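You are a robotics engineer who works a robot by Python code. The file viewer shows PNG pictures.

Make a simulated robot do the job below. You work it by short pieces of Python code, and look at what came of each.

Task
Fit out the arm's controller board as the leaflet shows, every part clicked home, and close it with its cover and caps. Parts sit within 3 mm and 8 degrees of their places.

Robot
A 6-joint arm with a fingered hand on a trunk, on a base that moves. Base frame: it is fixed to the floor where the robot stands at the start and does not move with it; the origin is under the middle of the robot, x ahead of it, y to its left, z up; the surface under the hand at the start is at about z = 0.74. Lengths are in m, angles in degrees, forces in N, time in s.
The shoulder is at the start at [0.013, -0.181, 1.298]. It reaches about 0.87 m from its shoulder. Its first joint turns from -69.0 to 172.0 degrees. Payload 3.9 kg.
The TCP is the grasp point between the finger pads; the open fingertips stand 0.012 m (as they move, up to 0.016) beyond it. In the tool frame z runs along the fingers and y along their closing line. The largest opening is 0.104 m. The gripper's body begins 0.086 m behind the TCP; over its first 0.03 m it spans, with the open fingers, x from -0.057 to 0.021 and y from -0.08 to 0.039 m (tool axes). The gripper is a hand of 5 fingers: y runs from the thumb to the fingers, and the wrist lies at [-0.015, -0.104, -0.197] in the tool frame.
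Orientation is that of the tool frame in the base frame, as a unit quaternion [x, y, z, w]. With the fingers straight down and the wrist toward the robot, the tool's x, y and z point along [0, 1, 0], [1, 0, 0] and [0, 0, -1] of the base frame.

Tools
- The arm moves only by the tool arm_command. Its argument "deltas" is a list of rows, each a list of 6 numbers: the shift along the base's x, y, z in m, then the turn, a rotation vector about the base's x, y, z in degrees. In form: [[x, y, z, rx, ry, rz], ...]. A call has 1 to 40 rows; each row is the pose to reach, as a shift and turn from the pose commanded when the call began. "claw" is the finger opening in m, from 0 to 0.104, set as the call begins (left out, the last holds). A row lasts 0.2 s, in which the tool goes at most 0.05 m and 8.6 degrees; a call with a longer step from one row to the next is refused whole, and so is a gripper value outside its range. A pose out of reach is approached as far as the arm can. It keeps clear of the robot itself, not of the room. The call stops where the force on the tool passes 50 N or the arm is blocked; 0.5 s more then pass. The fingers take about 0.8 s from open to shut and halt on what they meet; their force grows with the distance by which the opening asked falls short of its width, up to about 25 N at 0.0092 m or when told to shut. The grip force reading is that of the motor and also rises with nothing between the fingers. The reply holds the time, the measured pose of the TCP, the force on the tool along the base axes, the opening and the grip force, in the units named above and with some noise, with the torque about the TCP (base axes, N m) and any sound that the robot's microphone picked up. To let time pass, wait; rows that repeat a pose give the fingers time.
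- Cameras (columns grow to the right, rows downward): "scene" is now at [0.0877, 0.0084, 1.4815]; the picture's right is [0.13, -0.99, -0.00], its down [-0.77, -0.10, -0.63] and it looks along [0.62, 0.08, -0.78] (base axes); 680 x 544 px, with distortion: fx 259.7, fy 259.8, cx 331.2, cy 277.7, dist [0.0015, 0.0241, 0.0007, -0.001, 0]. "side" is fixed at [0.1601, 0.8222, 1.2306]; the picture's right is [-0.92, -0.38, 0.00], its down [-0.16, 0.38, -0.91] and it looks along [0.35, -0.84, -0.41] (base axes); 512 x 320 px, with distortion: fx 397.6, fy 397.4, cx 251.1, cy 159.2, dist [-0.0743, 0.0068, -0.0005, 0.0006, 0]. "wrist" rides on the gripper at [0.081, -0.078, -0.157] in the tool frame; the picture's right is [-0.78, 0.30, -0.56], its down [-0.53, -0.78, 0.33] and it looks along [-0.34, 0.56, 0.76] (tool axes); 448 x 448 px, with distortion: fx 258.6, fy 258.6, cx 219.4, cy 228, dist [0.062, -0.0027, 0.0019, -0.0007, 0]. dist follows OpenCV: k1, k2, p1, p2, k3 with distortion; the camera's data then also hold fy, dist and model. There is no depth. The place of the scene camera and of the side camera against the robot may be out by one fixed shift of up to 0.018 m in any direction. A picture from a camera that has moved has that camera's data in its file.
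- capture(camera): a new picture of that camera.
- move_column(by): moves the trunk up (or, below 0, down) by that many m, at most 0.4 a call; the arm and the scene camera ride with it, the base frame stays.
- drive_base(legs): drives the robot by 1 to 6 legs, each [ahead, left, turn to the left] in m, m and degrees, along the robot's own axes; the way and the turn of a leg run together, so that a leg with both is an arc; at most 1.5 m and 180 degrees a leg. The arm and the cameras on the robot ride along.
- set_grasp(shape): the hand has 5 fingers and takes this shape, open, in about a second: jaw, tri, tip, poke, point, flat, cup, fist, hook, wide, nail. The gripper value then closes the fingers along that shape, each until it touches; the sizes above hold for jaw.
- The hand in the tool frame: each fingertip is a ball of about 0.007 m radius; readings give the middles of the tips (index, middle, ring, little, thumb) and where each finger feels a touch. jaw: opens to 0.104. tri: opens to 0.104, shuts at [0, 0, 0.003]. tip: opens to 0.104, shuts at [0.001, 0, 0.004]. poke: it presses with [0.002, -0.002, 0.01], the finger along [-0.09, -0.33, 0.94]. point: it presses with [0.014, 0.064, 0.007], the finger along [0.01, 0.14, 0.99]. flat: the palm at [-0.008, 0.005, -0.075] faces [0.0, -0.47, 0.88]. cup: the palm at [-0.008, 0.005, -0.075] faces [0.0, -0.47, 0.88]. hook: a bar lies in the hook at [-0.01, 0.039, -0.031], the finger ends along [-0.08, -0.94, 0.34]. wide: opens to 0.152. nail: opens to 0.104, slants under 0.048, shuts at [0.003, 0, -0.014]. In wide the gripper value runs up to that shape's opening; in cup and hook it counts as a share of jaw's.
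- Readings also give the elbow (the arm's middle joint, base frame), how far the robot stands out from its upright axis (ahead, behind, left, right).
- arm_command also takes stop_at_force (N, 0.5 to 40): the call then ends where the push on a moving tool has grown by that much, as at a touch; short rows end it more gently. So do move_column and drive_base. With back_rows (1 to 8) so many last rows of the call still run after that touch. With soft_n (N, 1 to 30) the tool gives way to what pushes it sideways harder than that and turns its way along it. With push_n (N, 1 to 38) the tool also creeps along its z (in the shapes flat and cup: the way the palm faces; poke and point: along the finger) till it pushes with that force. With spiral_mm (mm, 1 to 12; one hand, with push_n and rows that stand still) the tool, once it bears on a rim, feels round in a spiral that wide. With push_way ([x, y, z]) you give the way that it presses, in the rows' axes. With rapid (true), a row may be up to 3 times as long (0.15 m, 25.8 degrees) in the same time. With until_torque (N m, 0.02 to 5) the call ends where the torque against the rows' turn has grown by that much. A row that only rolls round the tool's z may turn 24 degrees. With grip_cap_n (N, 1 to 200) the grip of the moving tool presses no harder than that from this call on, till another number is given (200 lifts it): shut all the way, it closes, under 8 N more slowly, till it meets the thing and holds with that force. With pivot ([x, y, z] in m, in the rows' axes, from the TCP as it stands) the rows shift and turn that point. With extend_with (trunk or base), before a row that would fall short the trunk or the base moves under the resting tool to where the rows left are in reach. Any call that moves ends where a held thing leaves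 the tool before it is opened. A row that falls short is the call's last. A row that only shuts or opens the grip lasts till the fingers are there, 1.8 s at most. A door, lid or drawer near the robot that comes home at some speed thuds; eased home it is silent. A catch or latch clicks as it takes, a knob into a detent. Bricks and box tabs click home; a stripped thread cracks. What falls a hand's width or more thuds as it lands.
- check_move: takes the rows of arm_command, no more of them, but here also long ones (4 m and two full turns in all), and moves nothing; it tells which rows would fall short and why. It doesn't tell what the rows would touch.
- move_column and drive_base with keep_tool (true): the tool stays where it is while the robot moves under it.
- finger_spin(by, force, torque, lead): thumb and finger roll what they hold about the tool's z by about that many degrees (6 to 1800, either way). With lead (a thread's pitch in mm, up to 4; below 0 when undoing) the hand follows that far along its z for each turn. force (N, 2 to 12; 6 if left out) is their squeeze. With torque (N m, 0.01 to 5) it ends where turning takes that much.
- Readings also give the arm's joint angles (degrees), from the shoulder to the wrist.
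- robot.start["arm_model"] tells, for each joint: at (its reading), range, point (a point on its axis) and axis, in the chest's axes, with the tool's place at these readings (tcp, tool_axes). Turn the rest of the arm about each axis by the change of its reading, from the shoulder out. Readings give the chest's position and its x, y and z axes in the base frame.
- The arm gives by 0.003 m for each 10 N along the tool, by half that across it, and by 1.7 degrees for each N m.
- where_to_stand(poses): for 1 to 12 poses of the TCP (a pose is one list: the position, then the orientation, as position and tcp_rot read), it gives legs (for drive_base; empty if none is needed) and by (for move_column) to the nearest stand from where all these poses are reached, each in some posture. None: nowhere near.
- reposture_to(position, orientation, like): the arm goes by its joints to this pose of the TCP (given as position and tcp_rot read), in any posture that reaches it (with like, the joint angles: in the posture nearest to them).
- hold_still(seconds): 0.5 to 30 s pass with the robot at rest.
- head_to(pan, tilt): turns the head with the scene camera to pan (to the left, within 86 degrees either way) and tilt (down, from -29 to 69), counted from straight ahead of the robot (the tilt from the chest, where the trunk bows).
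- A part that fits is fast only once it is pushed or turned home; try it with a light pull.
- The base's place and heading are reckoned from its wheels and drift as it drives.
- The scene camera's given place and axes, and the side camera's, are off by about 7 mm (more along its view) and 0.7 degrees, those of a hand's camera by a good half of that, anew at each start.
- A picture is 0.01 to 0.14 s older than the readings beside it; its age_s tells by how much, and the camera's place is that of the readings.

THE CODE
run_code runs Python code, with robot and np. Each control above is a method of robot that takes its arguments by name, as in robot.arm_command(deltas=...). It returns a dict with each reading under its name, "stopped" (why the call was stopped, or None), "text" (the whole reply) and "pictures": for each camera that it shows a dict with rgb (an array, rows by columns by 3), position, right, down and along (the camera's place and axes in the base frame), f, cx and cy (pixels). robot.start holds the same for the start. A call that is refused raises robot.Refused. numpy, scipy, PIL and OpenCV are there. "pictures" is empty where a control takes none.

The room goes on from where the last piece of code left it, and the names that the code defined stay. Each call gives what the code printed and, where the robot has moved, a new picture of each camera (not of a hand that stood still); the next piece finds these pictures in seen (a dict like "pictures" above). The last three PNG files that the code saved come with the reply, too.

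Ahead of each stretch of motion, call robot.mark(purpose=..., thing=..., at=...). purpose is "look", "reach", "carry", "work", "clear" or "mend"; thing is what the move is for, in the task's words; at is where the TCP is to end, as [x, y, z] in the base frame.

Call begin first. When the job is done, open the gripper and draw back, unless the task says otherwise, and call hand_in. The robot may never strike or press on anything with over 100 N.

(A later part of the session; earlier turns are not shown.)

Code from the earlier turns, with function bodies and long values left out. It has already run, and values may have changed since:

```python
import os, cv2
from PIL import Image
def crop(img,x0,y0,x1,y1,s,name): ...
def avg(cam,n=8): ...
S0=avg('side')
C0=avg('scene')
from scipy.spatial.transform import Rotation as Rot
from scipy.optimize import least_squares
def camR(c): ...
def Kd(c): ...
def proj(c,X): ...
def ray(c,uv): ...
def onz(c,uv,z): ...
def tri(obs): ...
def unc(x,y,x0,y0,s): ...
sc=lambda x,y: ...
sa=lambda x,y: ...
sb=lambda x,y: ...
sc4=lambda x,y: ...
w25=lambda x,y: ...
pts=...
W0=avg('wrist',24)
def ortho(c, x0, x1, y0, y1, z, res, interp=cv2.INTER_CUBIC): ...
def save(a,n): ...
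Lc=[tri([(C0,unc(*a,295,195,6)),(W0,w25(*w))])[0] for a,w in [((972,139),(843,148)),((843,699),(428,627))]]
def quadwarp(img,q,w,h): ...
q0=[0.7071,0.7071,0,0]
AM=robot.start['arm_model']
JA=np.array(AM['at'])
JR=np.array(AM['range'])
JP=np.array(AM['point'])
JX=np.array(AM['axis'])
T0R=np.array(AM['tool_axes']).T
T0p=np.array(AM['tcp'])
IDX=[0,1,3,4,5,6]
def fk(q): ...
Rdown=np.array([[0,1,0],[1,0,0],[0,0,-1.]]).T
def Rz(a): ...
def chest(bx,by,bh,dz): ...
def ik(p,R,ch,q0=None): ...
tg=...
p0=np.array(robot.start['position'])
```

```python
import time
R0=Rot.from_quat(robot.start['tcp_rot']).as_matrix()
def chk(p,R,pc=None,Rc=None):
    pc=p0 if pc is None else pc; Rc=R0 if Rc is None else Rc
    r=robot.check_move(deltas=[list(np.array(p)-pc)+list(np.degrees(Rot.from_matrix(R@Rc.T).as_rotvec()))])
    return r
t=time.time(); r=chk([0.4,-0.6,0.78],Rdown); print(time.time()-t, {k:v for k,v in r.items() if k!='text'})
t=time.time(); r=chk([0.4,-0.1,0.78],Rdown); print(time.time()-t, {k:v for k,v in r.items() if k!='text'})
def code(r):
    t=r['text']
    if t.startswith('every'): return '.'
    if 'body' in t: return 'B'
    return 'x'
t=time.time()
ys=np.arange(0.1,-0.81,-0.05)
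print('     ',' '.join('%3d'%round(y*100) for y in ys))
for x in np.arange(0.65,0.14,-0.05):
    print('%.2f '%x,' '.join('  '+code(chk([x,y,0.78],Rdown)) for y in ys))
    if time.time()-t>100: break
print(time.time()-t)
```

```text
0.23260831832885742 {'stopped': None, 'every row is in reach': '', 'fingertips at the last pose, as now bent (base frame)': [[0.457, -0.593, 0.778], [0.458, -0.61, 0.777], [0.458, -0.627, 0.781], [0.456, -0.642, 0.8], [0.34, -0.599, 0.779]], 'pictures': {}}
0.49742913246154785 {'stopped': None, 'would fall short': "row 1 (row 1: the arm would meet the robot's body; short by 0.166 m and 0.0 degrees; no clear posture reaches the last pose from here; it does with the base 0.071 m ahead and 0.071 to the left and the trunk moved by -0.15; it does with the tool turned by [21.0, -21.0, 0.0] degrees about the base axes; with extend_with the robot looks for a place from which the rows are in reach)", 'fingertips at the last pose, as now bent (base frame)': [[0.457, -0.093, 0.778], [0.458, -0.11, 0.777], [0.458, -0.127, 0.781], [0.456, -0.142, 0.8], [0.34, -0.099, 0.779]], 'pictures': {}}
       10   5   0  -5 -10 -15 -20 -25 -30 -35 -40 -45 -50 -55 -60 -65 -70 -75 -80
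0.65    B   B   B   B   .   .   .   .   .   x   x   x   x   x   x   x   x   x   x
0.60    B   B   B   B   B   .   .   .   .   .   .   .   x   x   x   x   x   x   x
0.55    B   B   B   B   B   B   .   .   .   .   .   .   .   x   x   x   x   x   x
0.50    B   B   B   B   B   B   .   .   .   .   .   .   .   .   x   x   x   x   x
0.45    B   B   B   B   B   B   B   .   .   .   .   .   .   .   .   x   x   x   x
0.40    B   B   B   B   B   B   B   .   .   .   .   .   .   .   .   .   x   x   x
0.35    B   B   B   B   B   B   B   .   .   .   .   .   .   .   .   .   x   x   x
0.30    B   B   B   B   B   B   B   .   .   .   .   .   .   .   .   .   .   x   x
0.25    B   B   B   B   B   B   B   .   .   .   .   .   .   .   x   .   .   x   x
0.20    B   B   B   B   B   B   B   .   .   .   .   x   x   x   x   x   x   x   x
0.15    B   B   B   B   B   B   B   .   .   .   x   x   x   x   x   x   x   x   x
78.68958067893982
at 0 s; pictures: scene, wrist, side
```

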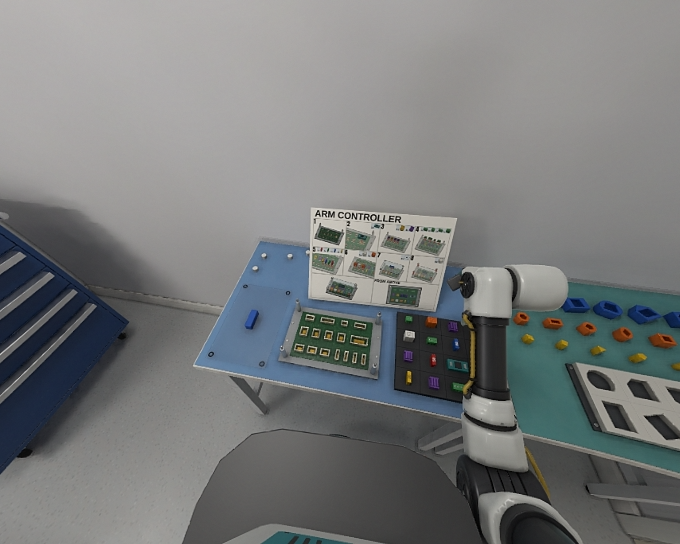

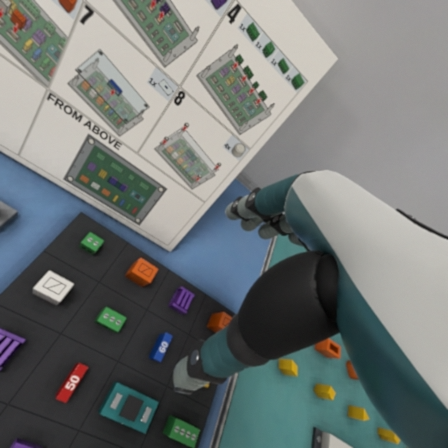

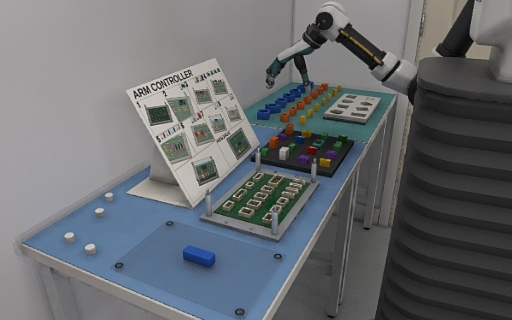

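```python
print('table front',onz(C0,[sc4(15,500),sc4(905,675)],0.74), 'side',onz(S0,[sb(1280,232),sb(1010,680)],0.74))
print('table back',onz(C0,[sc4(280,5)],0.74),onz(S0,[sb(48,372),sb(560,62)],0.74))
print('body top', tri([(C0,(282,429)),(S0,(420,61))]), onz(C0,[(282,429),(252,434),(218,460),(183,543),(380,442),(440,472),(465,510)],1.16))
# learn the body limit: elbow places at the border
for x,y in [(0.65,-0.1),(0.65,-0.05),(0.6,-0.15),(0.6,-0.1),(0.5,-0.2),(0.5,-0.15),(0.45,-0.25),(0.45,-0.2),(0.3,-0.25),(0.3,-0.2)]:
    q,e=ik([x,y,0.78],Rdown,chest(0,0,0,0)); P=fk(q)[2]
    print(x,y,np.round(q),P[3],P[4],P[5])
```

```text
table front [[ 0.3109  0.4397  0.74  ]
 [ 0.2742 -0.1871  0.74  ]] side [[0.2968 0.0008 0.74  ]
 [0.3218 0.3839 0.74  ]]
table back [0.8356 0.4058 0.74  ] [[ 0.8582  0.3902  0.74  ]
 [ 0.8352 -0.0354  0.74  ]]
body top (array([0.1441, 0.078 , 1.108 ]), [array([ 1.5, -6.8]), array([4.4, 0.9])]) [[ 0.1297  0.0684  1.16  ]
 [ 0.1214  0.099   1.16  ]
 [ 0.096   0.1255  1.16  ]
 [ 0.0402  0.1308  1.16  ]
 [ 0.1312 -0.0366  1.16  ]
 [ 0.1145 -0.095   1.16  ]
 [ 0.0906 -0.113   1.16  ]]
0.65 -0.1 [ 44. -12.   0.  29. -20. -37.  17.] [ 0.2849 -0.1107 -0.2117] [ 0.3673 -0.0904 -0.2673] [ 0.5762 -0.1123 -0.3139]
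0.65 -0.05 [ 48. -16.   0.  18. -30. -32.  29.] [ 0.2961 -0.0888 -0.1892] [ 0.3698 -0.0614 -0.2534] [ 0.5762 -0.0623 -0.314 ]
0.6 -0.15 [ 28.  -9.   0.  58. -11. -49.   6.] [ 0.2214 -0.1289 -0.272 ] [ 0.316  -0.1174 -0.3069] [ 0.5262 -0.1623 -0.3143]
0.6 -0.1 [ 29. -14.   0.  55. -19. -48.  11.] [ 0.2217 -0.0994 -0.2648] [ 0.3138 -0.0802 -0.3027] [ 0.5262 -0.1123 -0.3144]
0.5 -0.2 [  9.  -4.   0.  87.  -4. -59.   0.] [ 0.1215 -0.154  -0.3195] [ 0.2212 -0.1515 -0.3384] [ 0.4262 -0.2123 -0.3152]
0.5 -0.15 [  9. -12.   0.  86. -12. -57.   1.] [ 0.121  -0.1114 -0.3136] [ 0.22   -0.1039 -0.3342] [ 0.4262 -0.1623 -0.3154]
0.45 -0.25 [  0.   4.   0.  98.   4. -60.   1.] [ 0.0714 -0.2013 -0.3285] [ 0.1716 -0.2025 -0.3446] [ 0.3762 -0.2623 -0.3156]
0.45 -0.2 [  1.  -5.   0.  97.  -5. -60.  -1.] [ 0.0726 -0.1499 -0.3279] [ 0.1728 -0.1484 -0.3439] [ 0.3762 -0.2123 -0.3158]
0.3 -0.25 [-26.   6.   0. 120.   3. -56.   4.] [-0.0808 -0.2138 -0.3064] [ 0.0176 -0.2115 -0.3308] [ 0.2262 -0.2623 -0.3172]
0.3 -0.2 [-25.  -8.   0. 120.  -4. -57.  -5.] [-0.0738 -0.1337 -0.3079] [ 0.0252 -0.1368 -0.3301] [ 0.2262 -0.2123 -0.3173]
at 0 s; pictures: none, as the robot has not moved
```

```python
def wsmap(h,dz,yaw=-3.5,z=0.79):
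    # table axes relative to the base centre; rows x, columns y
    ys=np.arange(0.45,-0.71,-0.05)
    print('heading',h,'dz',dz); print('    ',''.join('%4d'%round(y*100) for y in ys))
    for x in [0.6,0.55,0.5,0.45,0.4,0.35]:
        row=''
        for y in ys:
            p=np.array([x,y,z]); R=Rz(yaw)@Rdown
            q,e=ik(p,R,chest(0,0,h,dz))
            if e>1: row+='   x'; continue
            P=fk(q)[2]
            if P[3][1]>-0.17: row+='   b'; continue
            if P[3][1]<-0.30: row+='   .'; continue
            row+='   '+code(chk(Rz(-h)@p-[0,0,dz],Rz(-h)@R))
        print('%.2f'%x,row)
t=time.time()
for h,dz in [(0,-0.12),(30,-0.12),(60,0),(60,-0.12),(90,-0.06)]:
    wsmap(h,dz)
print(time.time()-t)
```

```text
heading 0 dz -0.12
       45  40  35  30  25  20  15  10   5   0  -5 -10 -15 -20 -25 -30 -35 -40 -45 -50 -55 -60 -65 -70
0.60    x   x   x   x   x   x   x   x   x   x   x   b   b   b   .   .   .   .   .   .   .   x   x   x
0.55    x   x   x   x   x   x   x   x   x   x   x   b   b   b   .   .   .   .   .   .   .   .   x   x
0.50    x   x   x   x   x   x   x   x   x   x   x   x   b   b   .   .   .   .   .   .   .   .   .   x
0.45    x   x   x   x   x   x   x   x   x   x   x   x   b   b   .   .   .   .   .   .   .   .   .   x
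0.40    x   x   x   x   x   x   x   x   x   x   x   x   x   b   .   .   .   .   .   .   .   .   .   .
0.35    x   x   x   x   x   x   x   x   x   x   x   x   x   b   .   .   .   x   x   x   x   x   x   .
heading 30 dz -0.12
       45  40  35  30  25  20  15  10   5   0  -5 -10 -15 -20 -25 -30 -35 -40 -45 -50 -55 -60 -65 -70
0.60    x   x   x   b   b   b   b   b   b   .   .   .   .   .   .   x   x   x   x   x   x   .   x   x
0.55    x   x   x   x   x   x   b   b   b   b   .   .   .   .   x   x   x   x   x   x   x   x   .   x
0.50    x   x   x   x   x   x   x   b   b   b   .   .   .   x   x   x   x   x   x   x   x   x   x   x
0.45    x   x   x   x   x   x   x   x   x   b   b   .   .   x   x   x   x   x   x   x   x   x   x   .
0.40    x   x   x   x   x   x   x   x   x   x   b   B   .   x   x   x   x   x   x   x   x   x   x   x
0.35    x   x   x   x   x   x   x   x   x   x   x   b   x   x   x   x   x   x   x   x   x   x   x   x
heading 60 dz 0
       45  40  35  30  25  20  15  10   5   0  -5 -10 -15 -20 -25 -30 -35 -40 -45 -50 -55 -60 -65 -70
0.60    x   x   .   .   .   .   .   .   .   .   .   .   x   x   x   x   x   x   x   x   x   x   x   x
0.55    x   b   b   .   .   .   .   .   .   .   .   .   x   x   x   x   x   x   x   x   .   x   x   x
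0.50    x   b   b   b   b   .   .   .   .   .   .   .   x   x   x   x   x   x   x   x   x   x   x   x
0.45    b   b   b   b   b   b   B   .   .   .   .   .   x   x   x   x   x   x   x   x   x   .   x   x
0.40    b   b   b   b   b   b   b   b   B   .   .   .   x   x   x   x   x   x   x   x   x   x   x   x
0.35    b   x   x   x   b   b   b   b   b   b   .   .   x   x   x   x   x   x   x   x   x   x   x   x
heading 60 dz -0.12
       45  40  35  30  25  20  15  10   5   0  -5 -10 -15 -20 -25 -30 -35 -40 -45 -50 -55 -60 -65 -70
0.60    x   .   .   .   .   .   .   .   .   x   x   x   x   x   x   x   x   x   x   x   x   x   x   x
0.55    b   b   b   .   .   .   .   .   .   x   x   x   x   x   x   x   x   x   x   x   x   x   x   x
0.50    b   b   b   b   b   .   .   .   .   x   x   x   x   x   x   x   x   x   x   x   x   x   x   x
0.45    b   b   b   b   b   b   B   .   .   .   x   x   x   x   x   x   x   x   x   x   x   x   x   x
0.40    b   b   b   b   b   b   b   b   B   .   x   x   x   x   x   x   x   x   x   x   x   x   x   x
0.35    x   x   x   x   x   x   x   x   b   x   x   x   x   x   x   x   x   x   x   x   x   x   x   x
heading 90 dz -0.06
       45  40  35  30  25  20  15  10   5   0  -5 -10 -15 -20 -25 -30 -35 -40 -45 -50 -55 -60 -65 -70
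0.60    .   .   .   .   .   x   x   x   x   x   x   x   x   x   x   x   x   x   x   x   x   x   x   x
0.55    .   .   .   .   .   x   x   x   x   x   x   x   x   x   x   x   x   x   x   x   x   x   x   x
0.50    .   .   .   .   .   .   x   x   x   x   x   x   x   x   x   x   x   x   x   x   x   x   x   x
0.45    .   .   .   .   .   .   .   x   x   x   x   x   x   x   x   x   x   x   x   x   x   x   x   x
0.40    .   .   .   .   .   .   .   .   x   x   x   x   x   x   x   x   x   x   x   x   x   x   x   x
0.35    .   .   .   B   B   B   B   B   .   x   x   x   x   x   x   x   x   x   x   x   x   x   x   x
84.04661297798157
at 0 s; pictures: scene, wrist, side
```

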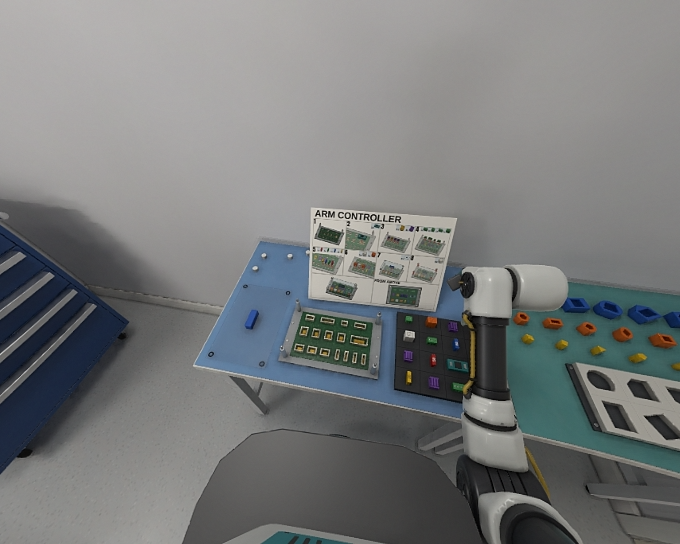

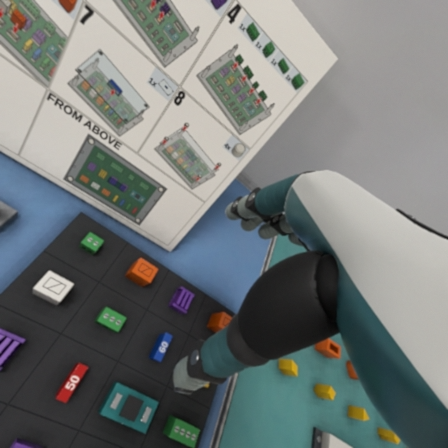

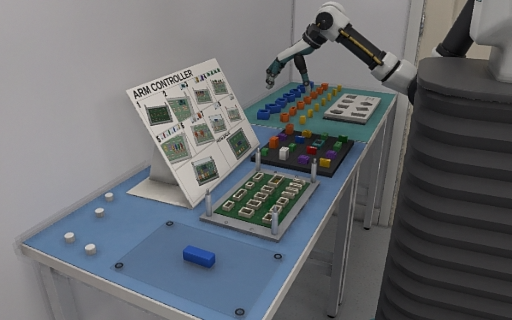

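```python
from scipy.optimize import minimize
JXn=JX/np.maximum(np.linalg.norm(JX,axis=1),1e-9)[:,None]
def rod(a,t):
    K=np.array([[0,-a[2],a[1]],[a[2],0,-a[0]],[-a[1],a[0],0]]); return np.eye(3)+np.sin(t)*K+(1-np.cos(t))*K@K
def fkJ(q):
    R=np.eye(3); t=np.zeros(3); P=[];A=[]
    for i in range(7):
        P.append(R@JP[i]+t); A.append(R@JXn[i])
        if i==2: continue
        Ri=rod(JXn[i],np.radians(q[i]-JA[i])); t=R@(JP[i]-Ri@JP[i])+t; R=R@Ri
    p=R@T0p+t; P=np.array(P);A=np.array(A)
    J=np.r_[np.cross(A[IDX],p-P[IDX]).T,A[IDX].T]
    return p,R@T0R,P,J
def ikf(p,R,ch,q0=None,n=40):
    cp,cR=ch; pl=cR.T@(np.array(p)-cp); Rl=cR.T@R
    q=np.array([0,20,0,95,10,-55,0.]) if q0 is None else np.array(q0,float)
    for it in range(n):
        a,b,P,J=fkJ(q); E=Rl@b.T; w=0.5*np.array([E[2,1]-E[1,2],E[0,2]-E[2,0],E[1,0]-E[0,1]])
        e=np.r_[pl-a,w*0.3]; 
        if np.linalg.norm(e)<2e-5: break
        J=J.copy(); J[3:]*=0.3
        d=J.T@np.linalg.solve(J@J.T+1e-4*np.eye(6),e); m=np.abs(d).max()
        if m>0.3: d*=0.3/m
        q[IDX]+=np.degrees(d)
    return q,np.linalg.norm(e)*1000,P,np.linalg.svd(J)[1][-1]
TG=[[0.33,-0.38,0.78],[0.39,-0.375,0.78],[0.455,-0.37,0.78],[0.52,-0.365,0.79],[0.335,-0.31,0.78],[0.34,-0.245,0.78],[0.34,-0.18,0.78],[0.395,0.142,0.78],[0.45,0.14,0.78],[0.497,0.13,0.78],[0.38,-0.05,0.78]]
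def margins(st,p,R):
    q,e,P,sv=ikf(p,R,chest(*st))
    lim=np.minimum(q[IDX]-JR[IDX,0],JR[IDX,1]-q[IDX]).min()
    ymax=np.interp(P[3][0],[0.08,0.13,0.22,0.29],[-0.165,-0.154,-0.125,-0.11])
    return q,e,lim,(ymax-P[3][1])*1000,sv
def score(st):
    m=1e9
    for p in TG:
        for dz in (0,0.06):
            q,e,lim,b,sv=margins(st,np.array(p)+[0,0,dz],Rz(-3.5)@Rdown)
            m=min(m,lim/5-e,b/10,(abs(q[5])-8)/4,(q[3]-15)/10)
    return m
t=time.time(); res=[]
for h in (-30,-20,-10,0,10):
  for dz in (0.05,0,-0.08,-0.16,-0.24):
    for bx in (-0.01,-0.07,-0.13):
        by0={-30:0.6,-20:0.52,-10:0.43,0:0.35,10:0.27}[h]
        best=max((score((bx,by,h,dz)),by) for by in by0+np.array([-0.04,0,0.04]))
        res.append((best[0],bx,best[1],h,dz))
    if time.time()-t>200: break
res.sort(reverse=True); print(time.time()-t)
for r in res[:15]: print(np.round(r,2))
```

```text
70.8523952960968
[-40.71  -0.01   0.23  10.     0.  ]
[-42.75  -0.01   0.23  10.     0.05]
[-50.74  -0.07   0.23  10.     0.  ]
[-75.12  -0.13   0.23  10.    -0.08]
[-79.09  -0.07   0.31   0.    -0.24]
[-79.72  -0.07   0.31   0.    -0.16]
[-81.26  -0.07   0.23  10.     0.05]
[-90.08  -0.07   0.31   0.    -0.08]
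[-90.41  -0.01   0.31   0.    -0.08]
[-92.48  -0.01   0.31   0.     0.  ]
[-101.32   -0.13    0.23   10.      0.  ]
[-102.95   -0.01    0.39    0.     -0.24]
[-110.85   -0.13    0.31    0.     -0.16]
[-113.83   -0.13    0.31    0.     -0.24]
[-117.19   -0.01    0.39  -10.     -0.24]
at 0 s; pictures: none, as the robot has not moved
```

```python
sock_px={'t3':(240,163),'t5':(346,180),'t2':(447,198),'t4':(541,213),'d1':(206,246),'d2':(278,259),'d3':(352,271),'d4':(429,285),'mcu':(537,303),'r1':(177,347),'r2':(253,360),'r3':(330,374),'f1':(404,387),'f2':(456,397),'f3':(508,406),'f4':(561,415)}
SK={k:onz(C0,sc(*v),0.765) for k,v in sock_px.items()}
for k,v in SK.items(): print(k,v)
ya=np.radians(-3.2)
def cell(r,c): return np.array([0.533,-0.179,0.78])+Rz(-3.2)@[-r*0.063,-c*0.063,0]
def score2(st,pts,verbose=False):
    m=1e9
    for p in pts:
        for dz in (0,0.06):
            q,e,lim,b,sv=margins(st,np.array([p[0],p[1],0.78+dz]),Rz(-3.5)@Rdown)
            mm=min(lim/5-e,b/10,(abs(q[5])-8)/4,(q[3]-15)/10); m=min(m,mm)
            if verbose and dz==0: print(np.round(p[:2],3),np.round(q),round(e,1),round(b),round(sv,3))
    return m
A_pts=[cell(0,3),cell(1,3),cell(2,3),cell(3,3),cell(3,2),cell(3,0),SK['d4'],SK['f1'],SK['t4']]
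B_pts=[cell(0,1),cell(3,1),cell(0,0),SK['d1'],SK['t3'],SK['r1']]
for nm,pts_,y0 in (('A',A_pts,0.24),('A+t5',A_pts+[SK['t5']],0.26),('B',B_pts,0.38)):
    res=[]
    for h,dzz,bx in [(0,-0.05,-0.02),(-10,-0.1,-0.05),(10,0,-0.02),(0,-0.15,-0.08)]:
        s=minimize(lambda v:-score2((v[0],v[1],v[2]*100,v[3]),pts_)+1000*max(0,v[0]-0.0)+1000*max(0,v[3]-0.04),[bx,y0-h*0.008,h/100,dzz],method='Nelder-Mead',options=dict(maxfev=130,initial_simplex=np.array([bx,y0-h*0.008,h/100,dzz])+np.r_[np.zeros((1,4)),np.eye(4)*[-0.04,0.03,0.05,-0.05]]))
        print(nm,np.round(-s.fun,2),s.x)
```

```text
t3 [0.4933 0.132  0.765 ]
t5 [0.4902 0.0752 0.765 ]
t2 [0.4863 0.0219 0.765 ]
t4 [ 0.4837 -0.0269  0.765 ]
d1 [0.4437 0.1404 0.765 ]
d2 [0.4412 0.103  0.765 ]
d3 [0.4393 0.0651 0.765 ]
d4 [0.4366 0.026  0.765 ]
mcu [ 0.4337 -0.0279  0.765 ]
r1 [0.3889 0.1439 0.765 ]
r2 [0.387  0.1062 0.765 ]
r3 [0.3847 0.0683 0.765 ]
f1 [0.3827 0.0324 0.765 ]
f2 [0.381  0.0073 0.765 ]
f3 [ 0.3797 -0.0175  0.765 ]
f4 [ 0.3785 -0.0426  0.765 ]
A -0.28 [-0.1632  0.0211  0.291   0.04  ]
A -6.05 [-0.0225  0.2639 -0.0993 -0.2921]
A -3.69 [-0.0296  0.1722  0.1103  0.0371]
A -5.5 [-0.12    0.185  -0.0002 -0.2885]
A+t5 -5.86 [-0.0522  0.1783  0.0644 -0.0119]
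A+t5 -7.88 [-0.0089  0.2742 -0.113  -0.3038]
A+t5 -4.78 [-0.0899  0.1379  0.1259  0.0001]
A+t5 -5.42 [-0.1002  0.2039 -0.0186 -0.2958]
B -12.63 [-0.0002  0.3712 -0.0106 -0.0557]
B -5.47 [-0.0198  0.3757 -0.0767 -0.1936]
B -3.24 [-0.0309  0.3077  0.0729  0.0034]
B -3.4 [-0.0908  0.3317 -0.0188 -0.2867]
at 0 s; pictures: none, as the robot has not moved
```

```python
for st,pp in [((-0.02,0.24,0,-0.05),A_pts),((-0.12,0.19,0,-0.29),A_pts),((-0.16,0.02,29,0.04),A_pts),((0,0.37,0,-0.05),B_pts),((-0.09,0.33,-2,-0.29),B_pts)]:
    print(st); print(score2(st,pp,True))
```

```text
(-0.02, 0.24, 0, -0.05)
[ 0.522 -0.368] [ 42.  37.   0.  34.  48. -51. -37.] 25.0 261 0.005
[ 0.46  -0.364] [ 26.  44.   0.  50.  56. -52. -30.] 0.0 267 0.057
[ 0.397 -0.361] [  3.  53.   0.  71.  65. -45. -17.] 0.0 280 0.078
[ 0.334 -0.357] [-21.  67.   0.  83.  73. -29.  -6.] 0.0 318 0.059
[ 0.337 -0.294] [-27.  65.   0.  95.  51. -28.  17.] 0.0 313 0.055
[ 0.344 -0.168] [-22.  46.   0. 111.  27. -48.  25.] 0.0 250 0.093
[0.437 0.026] [  3.  -4.   0. 104.  -6. -69.   2.] 0.0 -9 0.188
[0.383 0.032] [ -6.  -7.   0. 114.  -7. -70.   1.] 0.0 -24 0.169
[ 0.484 -0.027] [ 10.   5.   0.  94.   3. -67.   4.] 0.0 56 0.171
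-50.534747169554684
(-0.12, 0.19, 0, -0.29)
[ 0.522 -0.368] [ 87.  31.   0.   5.  21. -59. -33.] 12.4 240 0.011
[ 0.46  -0.364] [ 53.  40.   0.  60.  36. -81. -15.] 0.0 273 0.078
[ 0.397 -0.361] [ 33.  53.   0.  83.  51. -81.  -3.] 0.0 302 0.084
[ 0.334 -0.357] [ -7.  91.   0.  99.  79. -47.  17.] 5.3 343 0.007
[ 0.337 -0.294] [ -4.  85.   0. 110.  67. -54.  29.] 2.2 343 0.0
[ 0.344 -0.168] [ 18.  41.   0. 123.  37. -97.  24.] 0.0 249 0.072
[0.437 0.026] [  38.  -13.    0.  101.  -16. -101.   -0.] 0.0 -15 0.182
[0.383 0.032] [  32.  -18.    0.  113.  -21. -106.   -5.] 0.0 -48 0.151
[ 0.484 -0.027] [ 44.  -3.   0.  90.  -5. -97.   3.] 0.0 52 0.167
-11.73914312998736
(-0.16, 0.02, 29, 0.04)
[ 0.522 -0.368] [ 34.  40.   0.  18.  49. -28. -19.] 0.8 262 0.0
[ 0.46  -0.364] [ -1.  44.   0.  60.  37. -31.  19.] 0.0 245 0.072
[ 0.397 -0.361] [-20.  48.   0.  76.  26. -28.  41.] 0.0 259 0.081
[ 0.334 -0.357] [-36.  50.   0.  85.   8. -23.  66.] 0.0 269 0.069
[ 0.337 -0.294] [-30.  43.   0.  91.   6. -34.  60.] 0.0 239 0.105
[ 0.344 -0.168] [-16.  23.   0.  95.  -4. -50.  47.] 0.0 143 0.162
[0.437 0.026] [ 16.   0.   0.  66. -24. -51.  43.] 0.0 37 0.12
[0.383 0.032] [  8.  -4.   0.  77. -28. -54.  42.] 0.0 -1 0.14
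[ 0.484 -0.027] [ 21.   8.   0.  59. -15. -48.  39.] 0.0 88 0.105
-0.6155522625702292
(0, 0.37, 0, -0.05)
[ 0.529 -0.242] [ 41.  38.   0.  34.  50. -51. -38.] 19.6 265 0.006
[ 0.341 -0.231] [-27.  70.   0.  84.  77. -24.  -5.] 0.0 325 0.051
[ 0.533 -0.179] [ 32.  36.   0.  49.  44. -52. -24.] 0.0 243 0.062
[0.444 0.14 ] [  0.  -1.   0. 107.  -3. -70.   3.] 0.0 8 0.189
[0.493 0.132] [  9.   1.   0.  97.  -2. -68.   4.] 0.0 26 0.177
[0.389 0.144] [ -9.  -2.   0. 116.  -4. -70.   3.] 0.0 1 0.161
-13.241516663150545
(-0.09, 0.33, -2, -0.29)
[ 0.529 -0.242] [ 78.  31.   0.  20.  24. -66. -31.] 4.4 238 0.007
[ 0.341 -0.231] [-10.  94.   0.  99.  83. -44.  15.] 12.7 341 0.013
[ 0.533 -0.179] [ 61.  28.   0.  51.  25. -78. -16.] 0.0 225 0.07
[0.444 0.14 ] [  36.  -12.    0.  105.  -14. -104.   -2.] 0.0 -10 0.176
[0.493 0.132] [ 42.  -9.   0.  93. -10. -98.   1.] 0.0 15 0.174
[0.389 0.144] [  30.  -16.    0.  117.  -18. -109.   -7.] 0.0 -37 0.137
-3.74896723452083
at 0 s; pictures: none, as the robot has not moved
```

```python
def rodB(a,t):
    K=np.array([[0,-a[2],a[1]],[a[2],0,-a[0]],[-a[1],a[0],0]]); return np.eye(3)+np.sin(t)[:,None,None]*K+(1-np.cos(t))[:,None,None]*(K@K)
def fkB(q):
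    n=len(q); R=np.tile(np.eye(3),(n,1,1)); t=np.zeros((n,3)); P=[];A=[]
    for j,i in enumerate(IDX):
        P.append(R@JP[i]+t); A.append(R@JXn[i])
        Ri=rodB(JXn[i],np.radians(q[:,j]-JA[i])); t=np.einsum('nij,nj->ni',R,JP[i]-Ri@JP[i])+t; R=R@Ri
    p=R@T0p+t; P=np.stack(P,1);A=np.stack(A,1)
    J=np.concatenate([np.cross(A,p[:,None]-P),A*0.3],2).transpose(0,2,1)
    return p,R@T0R,P,J
def ikB(pl,Rl,n=25):
    q=np.tile([0,25,90,10,-55,20.],(len(pl),1))
    for it in range(n):
        a,b,P,J=fkB(q); w=Rot.from_matrix(Rl@b.transpose(0,2,1)).as_rotvec()
        e=np.c_[pl-a,w*0.3]
        d=np.einsum('nji,nj->ni',J,np.linalg.solve(J@J.transpose(0,2,1)+2e-4*np.eye(6),e[...,None])[...,0])
        m=np.abs(d).max(1); d*=np.minimum(1,0.4/np.maximum(m,1e-9))[:,None]; q+=np.degrees(d)
    return q,np.linalg.norm(e,axis=1)*1000,P,np.linalg.svd(J,compute_uv=False)[:,-1]
def Rx(a): return Rot.from_euler('x',a,degrees=True).as_matrix()
def Ry(a): return Rot.from_euler('y',a,degrees=True).as_matrix()
def scoreB(V,pts,det=False,Rt=None):
    pts=np.array([[p[0],p[1],z] for p in pts for z in (0.775,0.84)]); PL=[];RL=[]
    for v in V:
        cp,cR=chest(*v[:4]); PL.append((pts-cp)@cR); RL.append(np.tile(cR.T@Rz(-3.3)@Rx(v[4])@Rdown,(len(pts),1,1)))
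    q,e,P,sv=ikB(np.concatenate(PL),np.concatenate(RL))
    lim=np.minimum(q-JR[IDX,0],JR[IDX,1]-q).min(1)
    ymax=np.interp(P[:,2,0],[0.08,0.13,0.22,0.29],[-0.165,-0.154,-0.125,-0.11]); b=(ymax-P[:,2,1])*1000
    M=np.stack([lim/5,b/10,(sv-0.02)/0.015,(np.abs(q[:,4])-8)/4],1).min(1)-e/3
    if det:
        for i in range(0,len(pts),2): print(pts[i,:2],np.round(q[i]),round(e[i],1),round(b[i]),round(sv[i],3),np.round(M[i:i+2],1))
    return M.reshape(len(V),-1).min(1)
from scipy.optimize import differential_evolution
ALL=[cell(0,3),cell(3,3),cell(3,2),cell(3,0),SK['r1'],SK['t3'],SK['f4']]
t=time.time()
for tl in (0.01,20):
  for hb in ((-20,45),(45,110)):
    s=differential_evolution(lambda V:-scoreB(V.T,ALL),[(-0.35,-0.02),(-0.6,0.5),hb,(-0.35,0.045),(-tl,tl)],vectorized=True,updating='deferred',popsize=12,maxiter=50,seed=1,polish=False)
    print(tl,hb,-s.fun,s.x,time.time()-t); scoreB([s.x],ALL,True)
```

```text
0.01 (-20, 45) -4.811947759769725 [-0.2675  0.0077 19.3106 -0.2906 -0.0044] 22.961793661117554
[ 0.5224 -0.3677] [ 84.  33.   6.  11. -54. -13.] 12.1 251 0.013 [-4.5 -4.6]
[ 0.3337 -0.3572] [ -9.  88. 105.  59. -55.  48.] 10.8 339 0.01 [-4.3 -4.6]
[ 0.3373 -0.2943] [ 14.  58. 109.  41. -84.  37.] 0.0 301 0.046 [1.8 1.5]
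[ 0.3443 -0.1684] [  31.   22.  107.    9. -103.   22.] 0.0 178 0.096 [2.4 0.6]
[0.3889 0.1439] [ 55. -21.  60. -33. -84.  30.] 0.0 -47 0.104 [-4.7 -4.8]
[0.4933 0.132 ] [ 78. -11.  15. -24. -62.  39.] 14.4 3 0.02 [-4.8 -4.6]
[ 0.3785 -0.0426] [ 42.  -1.  90. -15. -97.  17.] 0.0 61 0.143 [3.6 2.1]
0.01 (45, 110) -1.6752679470619656 [-0.1026 -0.176  54.2102  0.0448 -0.0079] 44.9937379360199
[ 0.5224 -0.3677] [-35.  49.  80.   2. -33.  90.] 0.0 265 0.072 [ 3.5 -1.6]
[ 0.3337 -0.3572] [-56.  36. 103. -27. -44. 109.] 0.0 207 0.084 [ 2.  -1.6]
[ 0.3373 -0.2943] [-45.  27. 106. -23. -51.  92.] 0.0 163 0.105 [4.1 2.3]
[ 0.3443 -0.1684] [-24.   9. 102. -28. -61.  73.] 0.0 66 0.118 [6.4 5.6]
[0.3889 0.1439] [ 28. -10.  43. -48. -59.  82.] 0.0 -2 0.075 [-0.2 -1.6]
[0.4933 0.132 ] [ 50.   0.   2. -50. -41.  94.] 1.0 70 0.0 [-1.7  3.5]
[ 0.3785 -0.0426] [ -3.  -0.  85. -34. -64.  68.] 0.0 14 0.121 [1.4 1.2]
20 (-20, 45) -4.992371194729183 [-0.2691 -0.0105 19.23   -0.2939  5.3363] 65.18668794631958
[ 0.5224 -0.3677] [ 84.  33.   7.  16. -56. -13.] 12.1 251 0.013 [-4.5 -4.7]
[ 0.3337 -0.3572] [ -8.  88. 106.  63. -52.  49.] 9.6 340 0.009 [-3.9 -4.1]
[ 0.3373 -0.2943] [ 14.  58. 110.  44. -81.  40.] 0.0 303 0.047 [1.8 1.5]
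[ 0.3443 -0.1684] [  31.   22.  108.   13. -102.   26.] 0.0 178 0.096 [2.6 0.8]
[0.3889 0.1439] [ 55. -21.  61. -29. -82.  33.] 0.0 -49 0.105 [-4.9 -4.9]
[0.4933 0.132 ] [ 78. -12.  15. -21. -60.  40.] 15.3 2 0.022 [-5.  -4.8]
[ 0.3785 -0.0426] [ 43.  -1.  91. -11. -96.  20.] 0.0 60 0.142 [3.7 2.2]
20 (45, 110) -1.4888392023552248 [ -0.0969  -0.1114  54.785    0.0449 -18.1748] 86.23659086227417
[ 0.5224 -0.3677] [-36.  49.  78.  -1. -46.  81.] 0.0 263 0.089 [ 4.6 -1.5]
[ 0.3337 -0.3572] [-56.  35. 103. -24. -58.  96.] 0.0 202 0.107 [ 1.9 -1.4]
[ 0.3373 -0.2943] [-46.  26. 105. -25. -65.  83.] 0.0 161 0.117 [4.  2.1]
[ 0.3443 -0.1684] [-25.  10. 100. -33. -73.  66.] 0.0 71 0.126 [6.6 6. ]
[0.3889 0.1439] [ 27.  -9.  42. -51. -73.  74.] 0.0 1 0.076 [ 0.1 -1.2]
[0.4933 0.132 ] [ 49.   1.   3. -51. -55.  83.] 0.1 73 0.002 [-1.2  3.5]
[ 0.3785 -0.0426] [ -4.   1.  84. -40. -76.  61.] 0.0 20 0.13 [2. 2.]
at 0 s; pictures: none, as the robot has not moved
```

```python
A_pts=[cell(0,3),cell(3,3),cell(3,0),SK['f1'],SK['t5'],SK['d3'],SK['r3']]
A2=[cell(0,3),cell(3,3),cell(3,0),SK['f1'],SK['t5'],SK['d2'],SK['r2']]
B_pts=[cell(0,1),cell(3,1),SK['r1'],SK['t3'],SK['d1']]
t=time.time()
for nm,pp in (('A',A_pts),('A2',A2),('B',B_pts)):
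    s=differential_evolution(lambda V:-scoreB(V.T,pp),[(-0.3,-0.02),(-0.5,0.4),(20,100),(-0.2,0.04),(-.01,.01)],vectorized=True,updating='deferred',popsize=10,maxiter=45,seed=1,polish=False)
    print(nm,-s.fun,s.x,time.time()-t); scoreB([s.x],pp,True)
```

```text
A -0.9501366486762693 [-0.1837 -0.0423 34.1676  0.0384 -0.0017] 14.099590539932251
[ 0.5224 -0.3677] [ 23.  39.  33.  37. -30.   4.] 0.0 246 0.028 [0.5 2.9]
[ 0.3337 -0.3572] [-35.  47.  88.   3. -29.  71.] 0.0 256 0.067 [ 3.1 -0.7]
[ 0.3443 -0.1684] [-12.  19.  92.  -9. -53.  50.] 0.0 122 0.122 [6.8 6.5]
[0.3827 0.0324] [ 14.  -4.  67. -32. -54.  50.] 0.0 9 0.103 [0.9 0.3]
[0.4902 0.0752] [ 48.   0.   8. -43. -32.  70.] 0.0 70 0.008 [-0.8  3.7]
[0.4393 0.0651] [ 28.  -3.  46. -33. -48.  55.] 0.0 40 0.075 [3.7 3.2]
[0.3847 0.0683] [ 18.  -7.  60. -36. -53.  54.] 0.0 0 0.095 [ 0. -1.]
A2 -0.6978514787311776 [-0.1362 -0.1881 50.8578  0.0362  0.0088] 32.395628690719604
[ 0.5224 -0.3677] [-21.  46.  75.  10. -37.  71.] 0.0 254 0.081 [4. 2.]
[ 0.3337 -0.3572] [-49.  38. 104. -18. -46.  98.] 0.0 219 0.089 [ 3.5 -0.7]
[ 0.3443 -0.1684] [-17.   9.  99. -25. -63.  66.] 0.0 68 0.122 [6.5 6.4]
[0.3827 0.0324] [ 15.  -5.  64. -40. -62.  69.] 0.0 3 0.106 [ 0.3 -0.5]
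[0.4902 0.0752] [ 43.   1.  18. -42. -44.  80.] 0.0 77 0.026 [0.4 3.9]
[0.4412 0.103 ] [ 38.  -4.  28. -44. -51.  80.] 0.0 42 0.048 [1.9 3.2]
[0.387  0.1062] [ 29.  -8.  43. -46. -58.  78.] 0.0 5 0.076 [ 0.5 -0.7]
B 2.1201040008873093 [-0.132  -0.1372 57.7979  0.039   0.0033] 45.46084666252136
[ 0.5295 -0.2419] [-23.  45.  78.   6. -42.  80.] 0.0 249 0.092 [4.8 2.1]
[ 0.3408 -0.2314] [-44.  31. 105. -19. -54.  95.] 0.0 185 0.109 [4.4 2.1]
[0.3889 0.1439] [ 21.  -3.  56. -39. -63.  76.] 0.0 28 0.097 [2.8 2.2]
[0.4933 0.132 ] [ 35.   7.  32. -33. -51.  76.] 0.0 100 0.052 [2.1 4.8]
[0.4437 0.1404] [ 28.   2.  45. -35. -58.  76.] 0.0 68 0.078 [3.9 5.1]
at 0 s; pictures: none, as the robot has not moved
```

```python
def chkst(st,p,R):
    b=np.array([st[0],st[1],st[3]]); return chk(Rz(-st[2])@(np.array(p)-b),Rz(-st[2])@R)
Rw=Rz(-3.3)@Rdown
for st in [(-0.10,-0.176,54,0.04),(-0.07,-0.2,58,0.02),(-0.13,-0.14,58,0.04)]:
    print(st)
    for nm,p in [('r1',SK['r1']),('t3',SK['t3']),('c33',cell(3,3)),('c03',cell(0,3))]:
        for z in (0.775,0.83):
            sg=1 if nm in('r1','t3') else -1
            print(' ',nm,z,' '.join(code(chkst(st,[p[0],p[1]+sg*d,z],Rw)) for d in (-0.04,-0.02,0,0.02,0.04,0.06,0.08)), np.round(margins(st,np.array([p[0],p[1],z]),Rw)[0]), round(margins(st,np.array([p[0],p[1],z]),Rw)[3]))
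```

```text
(-0.1, -0.176, 54, 0.04)
  r1 0.775 . . . . . . x [ 27. -10.   0.  44. -48. -60.  81.] -6
  r1 0.83 B B B B B B B [ 25. -12.   0.  59. -46. -69.  72.] -18
  t3 0.775 . . . x x x x [ 45.  -0.   0.  13. -46. -46.  87.] 66
  t3 0.83 . . . . . x x [ 37.  -1.   0.  41. -37. -61.  72.] 56
  c33 0.775 . . . . . . x [-57.  36.   0. 105. -27. -45. 109.] 210
  c33 0.83 . . x x x x x [-71.  54.   0. 116. -25. -53. 127.] 282
  c03 0.775 . . . . . . . [-37.  50.   0.  81.   2. -33.  91.] 269
  c03 0.83 . . x x x x x [-58.  72.   0.  91.  -3. -33. 124.] 329
(-0.07, -0.2, 58, 0.02)
  r1 0.775 B B B B B B B [ 25. -11.   0.  52. -48. -66.  81.] -17
  r1 0.83 B B B B B B B [ 24. -13.   0.  64. -47. -74.  73.] -28
  t3 0.775 . . . . . x x [ 36.  -1.   0.  35. -40. -58.  80.] 55
  t3 0.83 . . . . . . . [ 33.  -2.   0.  51. -36. -69.  71.] 50
  c33 0.775 . . . . x x x [-62.  32.   0. 112. -30. -50. 111.] 190
  c33 0.83 . x x x x x x [-75.  49.   0. 123. -28. -59. 126.] 263
  c03 0.775 . . . . x x x [-52.  58.   0.  92.  -6. -37. 114.] 293
  c03 0.83 x x x x x x x [-67.  74.   0. 100.  -9. -38. 137.] 342
(-0.13, -0.14, 58, 0.04)
  r1 0.775 . . . . . . . [ 21.  -3.   0.  55. -40. -63.  77.] 27
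  r1 0.83 . . . . . . . [ 20.  -3.   0.  68. -37. -72.  69.] 21
  t3 0.775 . . . . x x x [ 35.   7.   0.  32. -34. -51.  77.] 99
  t3 0.83 . . . . . . . [ 31.   7.   0.  51. -28. -63.  68.] 97
  c33 0.775 . . . x x x x [-66.  46.   0.  98. -31. -39. 130.] 252
  c33 0.83 x x x x x x x [-96.  83.   0. 108. -33. -55. 174.] 328
  c03 0.775 . . . . x x x [-43.  55.   0.  72.   1. -22. 101.] 284
  c03 0.83 x x x x x x x [-76.  83.   0.  76. -29. -19. 170.] 342
at 0 s; pictures: scene, wrist, side
```

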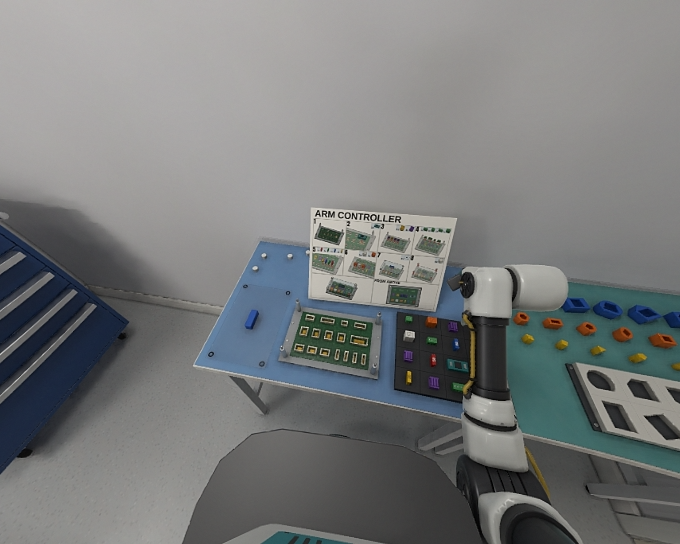

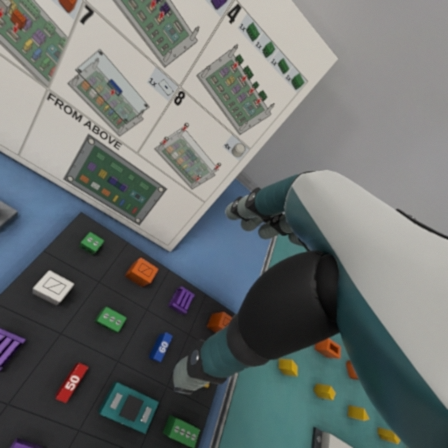

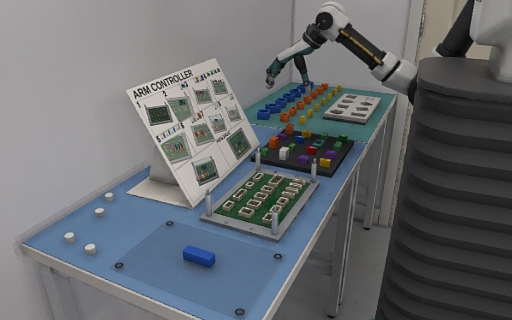

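```python
def scoreB(V,pts,det=False):
    pts=np.array([[p[0],p[1],z] for p in pts for z in (0.772,0.835)]); PL=[];RL=[]
    for v in V:
        cp,cR=chest(*v[:4]); PL.append((pts-cp)@cR); RL.append(np.tile(cR.T@Rw,(len(pts),1,1)))
    q,e,P,sv=ikB(np.concatenate(PL),np.concatenate(RL),18)
    lim=np.minimum(q-JR[IDX,0],JR[IDX,1]-q).min(1)
    ymax=np.interp(P[:,2,0],[0.08,0.13,0.22,0.29],[-0.165,-0.154,-0.125,-0.11]); b=(ymax-P[:,2,1])*1000+9
    M=np.stack([lim/5,b/10,(sv-0.02)/0.015,(np.abs(q[:,4])-8)/4],1).min(1)-e/3
    if det:
        for i in range(0,len(pts),2): print(pts[i,:2],np.round(q[i]),np.round(q[i+1]),round(b[i]),round(sv[i],3),np.round(M[i:i+2],1))
    return M.reshape(len(V),-1).min(1)
A_pts=[cell(0,3),cell(3,3),SK['f1'],SK['t2'],SK['d4']]
A5=A_pts+[SK['t5']]
B_pts=[cell(0,1),cell(3,1),SK['r1'],SK['t3']]
B5=B_pts+[cell(3,2)]
t=time.time()
for h in (45,55,65,75):
  for dz in (0.0,0.045):
    out=[]
    for pp in (A_pts,A5,B_pts,B5):
        G=np.array([[bx,by,h,dz] for bx in np.arange(-0.2,-0.01,0.02) for by in np.arange(-0.15,0.16,0.02)+(-0.12-(h-45)*0.008)])
        s=scoreB(G,pp); i=s.argmax(); out.append((round(s[i],1),np.round(G[i,:2],2)))
    print(h,dz,out,round(time.time()-t))
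```

```text
45 0.0 [(np.float64(-0.8), array([-0.16, -0.21])), (np.float64(-3.2), array([-0.14, -0.19])), (np.float64(-0.2), array([-0.16, -0.09])), (np.float64(-2.8), array([-0.14, -0.13]))] 3
45 0.045 [(np.float64(0.7), array([-0.16, -0.15])), (np.float64(-0.5), array([-0.14, -0.13])), (np.float64(1.3), array([-0.16, -0.03])), (np.float64(-1.0), array([-0.14, -0.07]))] 5
55 0.0 [(np.float64(0.5), array([-0.14, -0.27])), (np.float64(-2.0), array([-0.1 , -0.27])), (np.float64(0.8), array([-0.14, -0.17])), (np.float64(-0.5), array([-0.12, -0.19]))] 8
55 0.045 [(np.float64(1.8), array([-0.14, -0.23])), (np.float64(0.4), array([-0.12, -0.21])), (np.float64(1.9), array([-0.14, -0.11])), (np.float64(0.5), array([-0.12, -0.15]))] 9
65 0.0 [(np.float64(0.1), array([-0.06, -0.39])), (np.float64(-3.2), array([-0.02, -0.35])), (np.float64(0.9), array([-0.06, -0.27])), (np.float64(0.9), array([-0.06, -0.27]))] 11
65 0.045 [(np.float64(1.3), array([-0.08, -0.33])), (np.float64(-0.8), array([-0.06, -0.29])), (np.float64(1.7), array([-0.08, -0.21])), (np.float64(1.1), array([-0.08, -0.21]))] 13
75 0.0 [(np.float64(-1.3), array([-0.02, -0.45])), (np.float64(-10.8), array([-0.02, -0.41])), (np.float64(0.5), array([-0.02, -0.33])), (np.float64(0.5), array([-0.02, -0.33]))] 16
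75 0.045 [(np.float64(1.5), array([-0.02, -0.39])), (np.float64(-1.7), array([-0.02, -0.35])), (np.float64(1.6), array([-0.02, -0.27])), (np.float64(1.6), array([-0.02, -0.27]))] 18
at 0 s; pictures: none, as the robot has not moved
```

```python
h=60;dz=0.05
for nm,pp in (('A',A_pts),('B',B_pts),('B5',B5)):
    G=np.array([[bx,by,h,dz] for bx in np.arange(-0.16,-0.05,0.01) for by in np.arange(-0.34,-0.1,0.01)])
    s=scoreB(G,pp); i=s.argmax(); print(nm,s[i],G[i]); scoreB([G[i]],pp,True)
    print([[code(chkst(G[i],[p[0],p[1],z],Rw)) for z in (0.765,0.80,0.84,0.87)] for p in pp])
```

```text
A 1.9661055367428444 [-0.12 -0.26 60.    0.05]
[ 0.5224 -0.3677] [-29.  45.  79.   2. -40.  88.] [-45.  62.  93.   6. -43. 106.] 257 0.091 [4.7 2. ]
[ 0.3337 -0.3572] [-46.  28. 104. -23. -52.  99.] [-56.  40. 118. -18. -61. 107.] 177 0.107 [3.9 2. ]
[0.3827 0.0324] [ 20.  -3.  54. -41. -62.  80.] [ 18.  -4.  69. -38. -73.  71.] 33 0.094 [3.3 2.6]
[0.4863 0.0219] [ 33.   6.  32. -35. -51.  80.] [ 28.   7.  54. -29. -65.  70.] 105 0.053 [2.2 4.8]
[0.4366 0.026 ] [ 26.   2.  46. -37. -58.  79.] [ 23.   2.  63. -32. -70.  70.] 72 0.079 [3.9 5.1]
[['.', '.', '.', 'x'], ['.', '.', '.', '.'], ['.', '.', '.', '.'], ['.', '.', '.', '.'], ['.', '.', '.', '.']]
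B 2.2914001190052127 [-0.11 -0.15 60.    0.05]
[ 0.5295 -0.2419] [-26.  43.  79.   1. -42.  86.] [-41.  59.  94.   7. -47. 101.] 250 0.096 [5.1 2.5]
[ 0.3408 -0.2314] [-44.  25. 104. -24. -54.  96.] [-52.  36. 118. -18. -63. 102.] 164 0.11 [4.4 2.8]
[0.3889 0.1439] [ 20.  -3.  54. -41. -62.  80.] [ 18.  -4.  69. -39. -73.  71.] 30 0.094 [3.  2.3]
[0.4933 0.132 ] [ 33.   6.  33. -35. -51.  80.] [ 28.   7.  54. -29. -65.  70.] 103 0.055 [2.3 4.9]
[['.', '.', '.', 'x'], ['.', '.', '.', '.'], ['.', '.', '.', '.'], ['.', '.', '.', '.']]
B5 0.852457317429706 [-0.1  -0.18 60.    0.05]
[ 0.5295 -0.2419] [-23.  40.  81.  -1. -47.  84.] [-34.  53.  96.   6. -53.  94.] 235 0.108 [5.9 3.5]
[ 0.3408 -0.2314] [-40.  20. 105. -25. -57.  90.] [-45.  27. 119. -20. -67.  92.] 135 0.114 [5.3 4.1]
[0.3889 0.1439] [ 25.  -5.  47. -45. -61.  84.] [ 22.  -7.  63. -42. -72.  74.] 26 0.083 [2.6 1.5]
[0.4933 0.132 ] [ 39.   4.  21. -40. -48.  86.] [ 32.   4.  47. -32. -64.  72.] 97 0.033 [0.9 4.1]
[ 0.3373 -0.2943] [-50.  27. 105. -26. -51. 103.] [-61.  40. 119. -22. -59. 111.] 175 0.101 [3.2 1.1]
[['.', '.', '.', '.'], ['.', '.', '.', '.'], ['.', '.', '.', '.'], ['.', '.', '.', '.'], ['.', '.', '.', 'x']]
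at 0 s; pictures: scene, wrist, side
```

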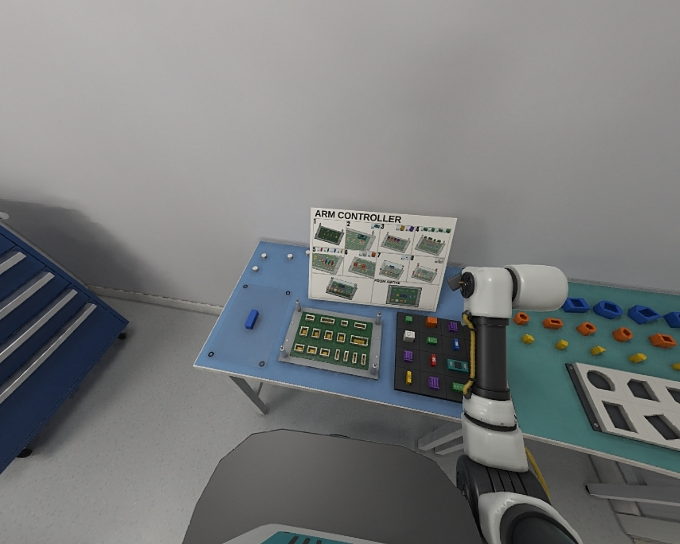

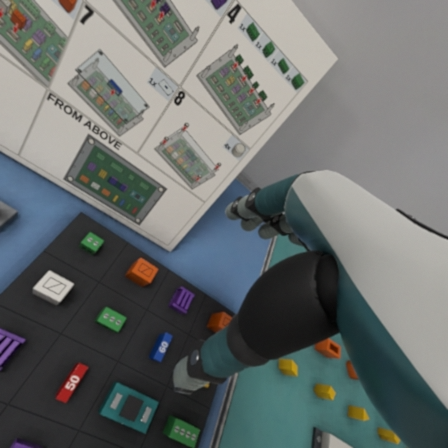

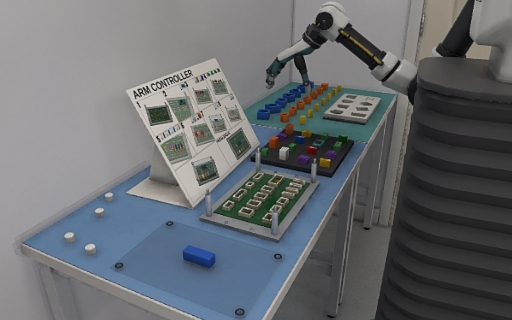

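```python
robot.mark(purpose='look',thing='floor and work place',at=[0.492,-0.264,0.939])
r=robot.head_to(pan=-50,tilt=54); print(r['text'])
```

```text
t: 1.7
position: [0.492, -0.2645, 0.939]
tcp_rot: [0.707, 0.707, 0.0, -0.001]
force: [-0.2, 0.0, 0.8]
wrist_torque: [-0.01, 0.01, -0.02]
finger_gap: 0.1037
gripper_force: 0.0
shape: jaw
fingertips: [[0.0066, 0.0583, 0.0033], [-0.0117, 0.059, 0.0047], [-0.0281, 0.059, -0.0004], [-0.0432, 0.0568, -0.0194], [0.0003, -0.0593, 0.002]]
joint angles: [14.2, 8.0, 0.0, 111.6, 7.3, -88.1, 3.0]
elbow: [0.119, -0.2273, 0.9874]
trunk travel left (down, up): [-0.4, 0.057]
robot x, y, heading: [0.0002, -0.0008, -0.0]
stands out: [0.567, 0.284, 0.284, 0.327]
chest position: [-0.0274, -0.0034, 1.2974]
chest axes: [[0.9999, 0.0, -0.0104], [0.0, 1.0, 0.0024], [0.0104, -0.0024, 0.9999]]
head pan, tilt: [-50.0, 54.1]
at 2 s; pictures: scene, wrist, side
```

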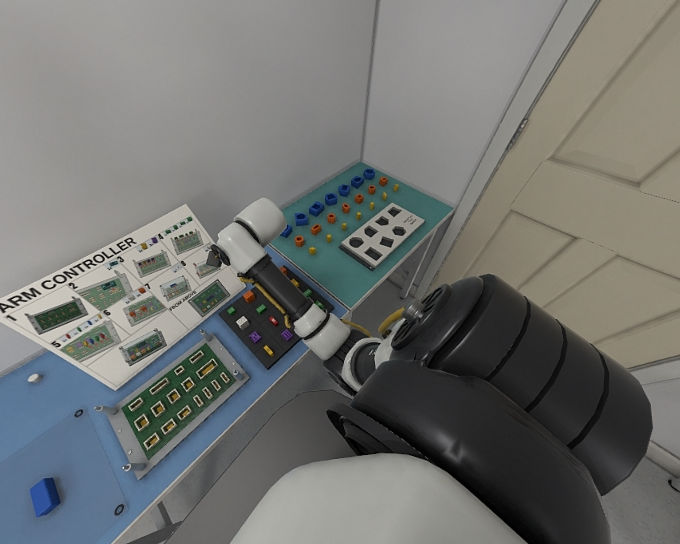

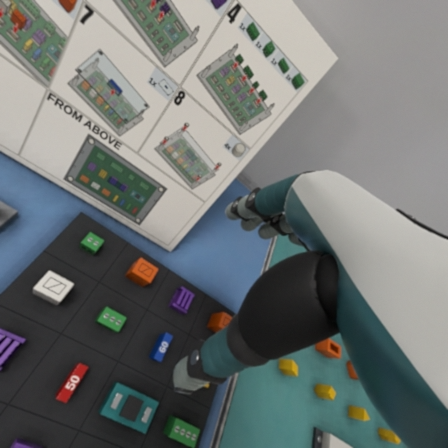

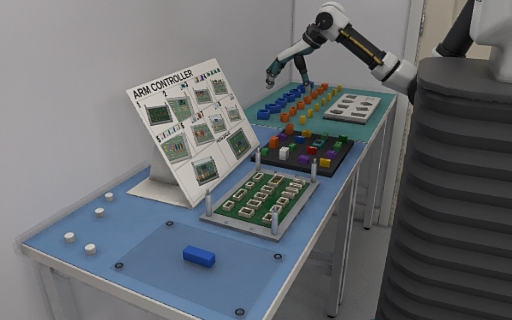

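```python
C1=avg('scene',6)
print(onz(C1,[(672,485),(650,440),(410,300),(640,385)],0.0))
crop(C1['rgb'],0,195,260,400,5,'a.png')
```

```text
[[-1.0689 -0.9932 -0.    ]
 [-1.0042 -1.1341  0.    ]
 [ 0.2087 -1.0804  0.    ]
 [-0.9544 -1.4019  0.    ]]
at 2 s; pictures: a.png
```

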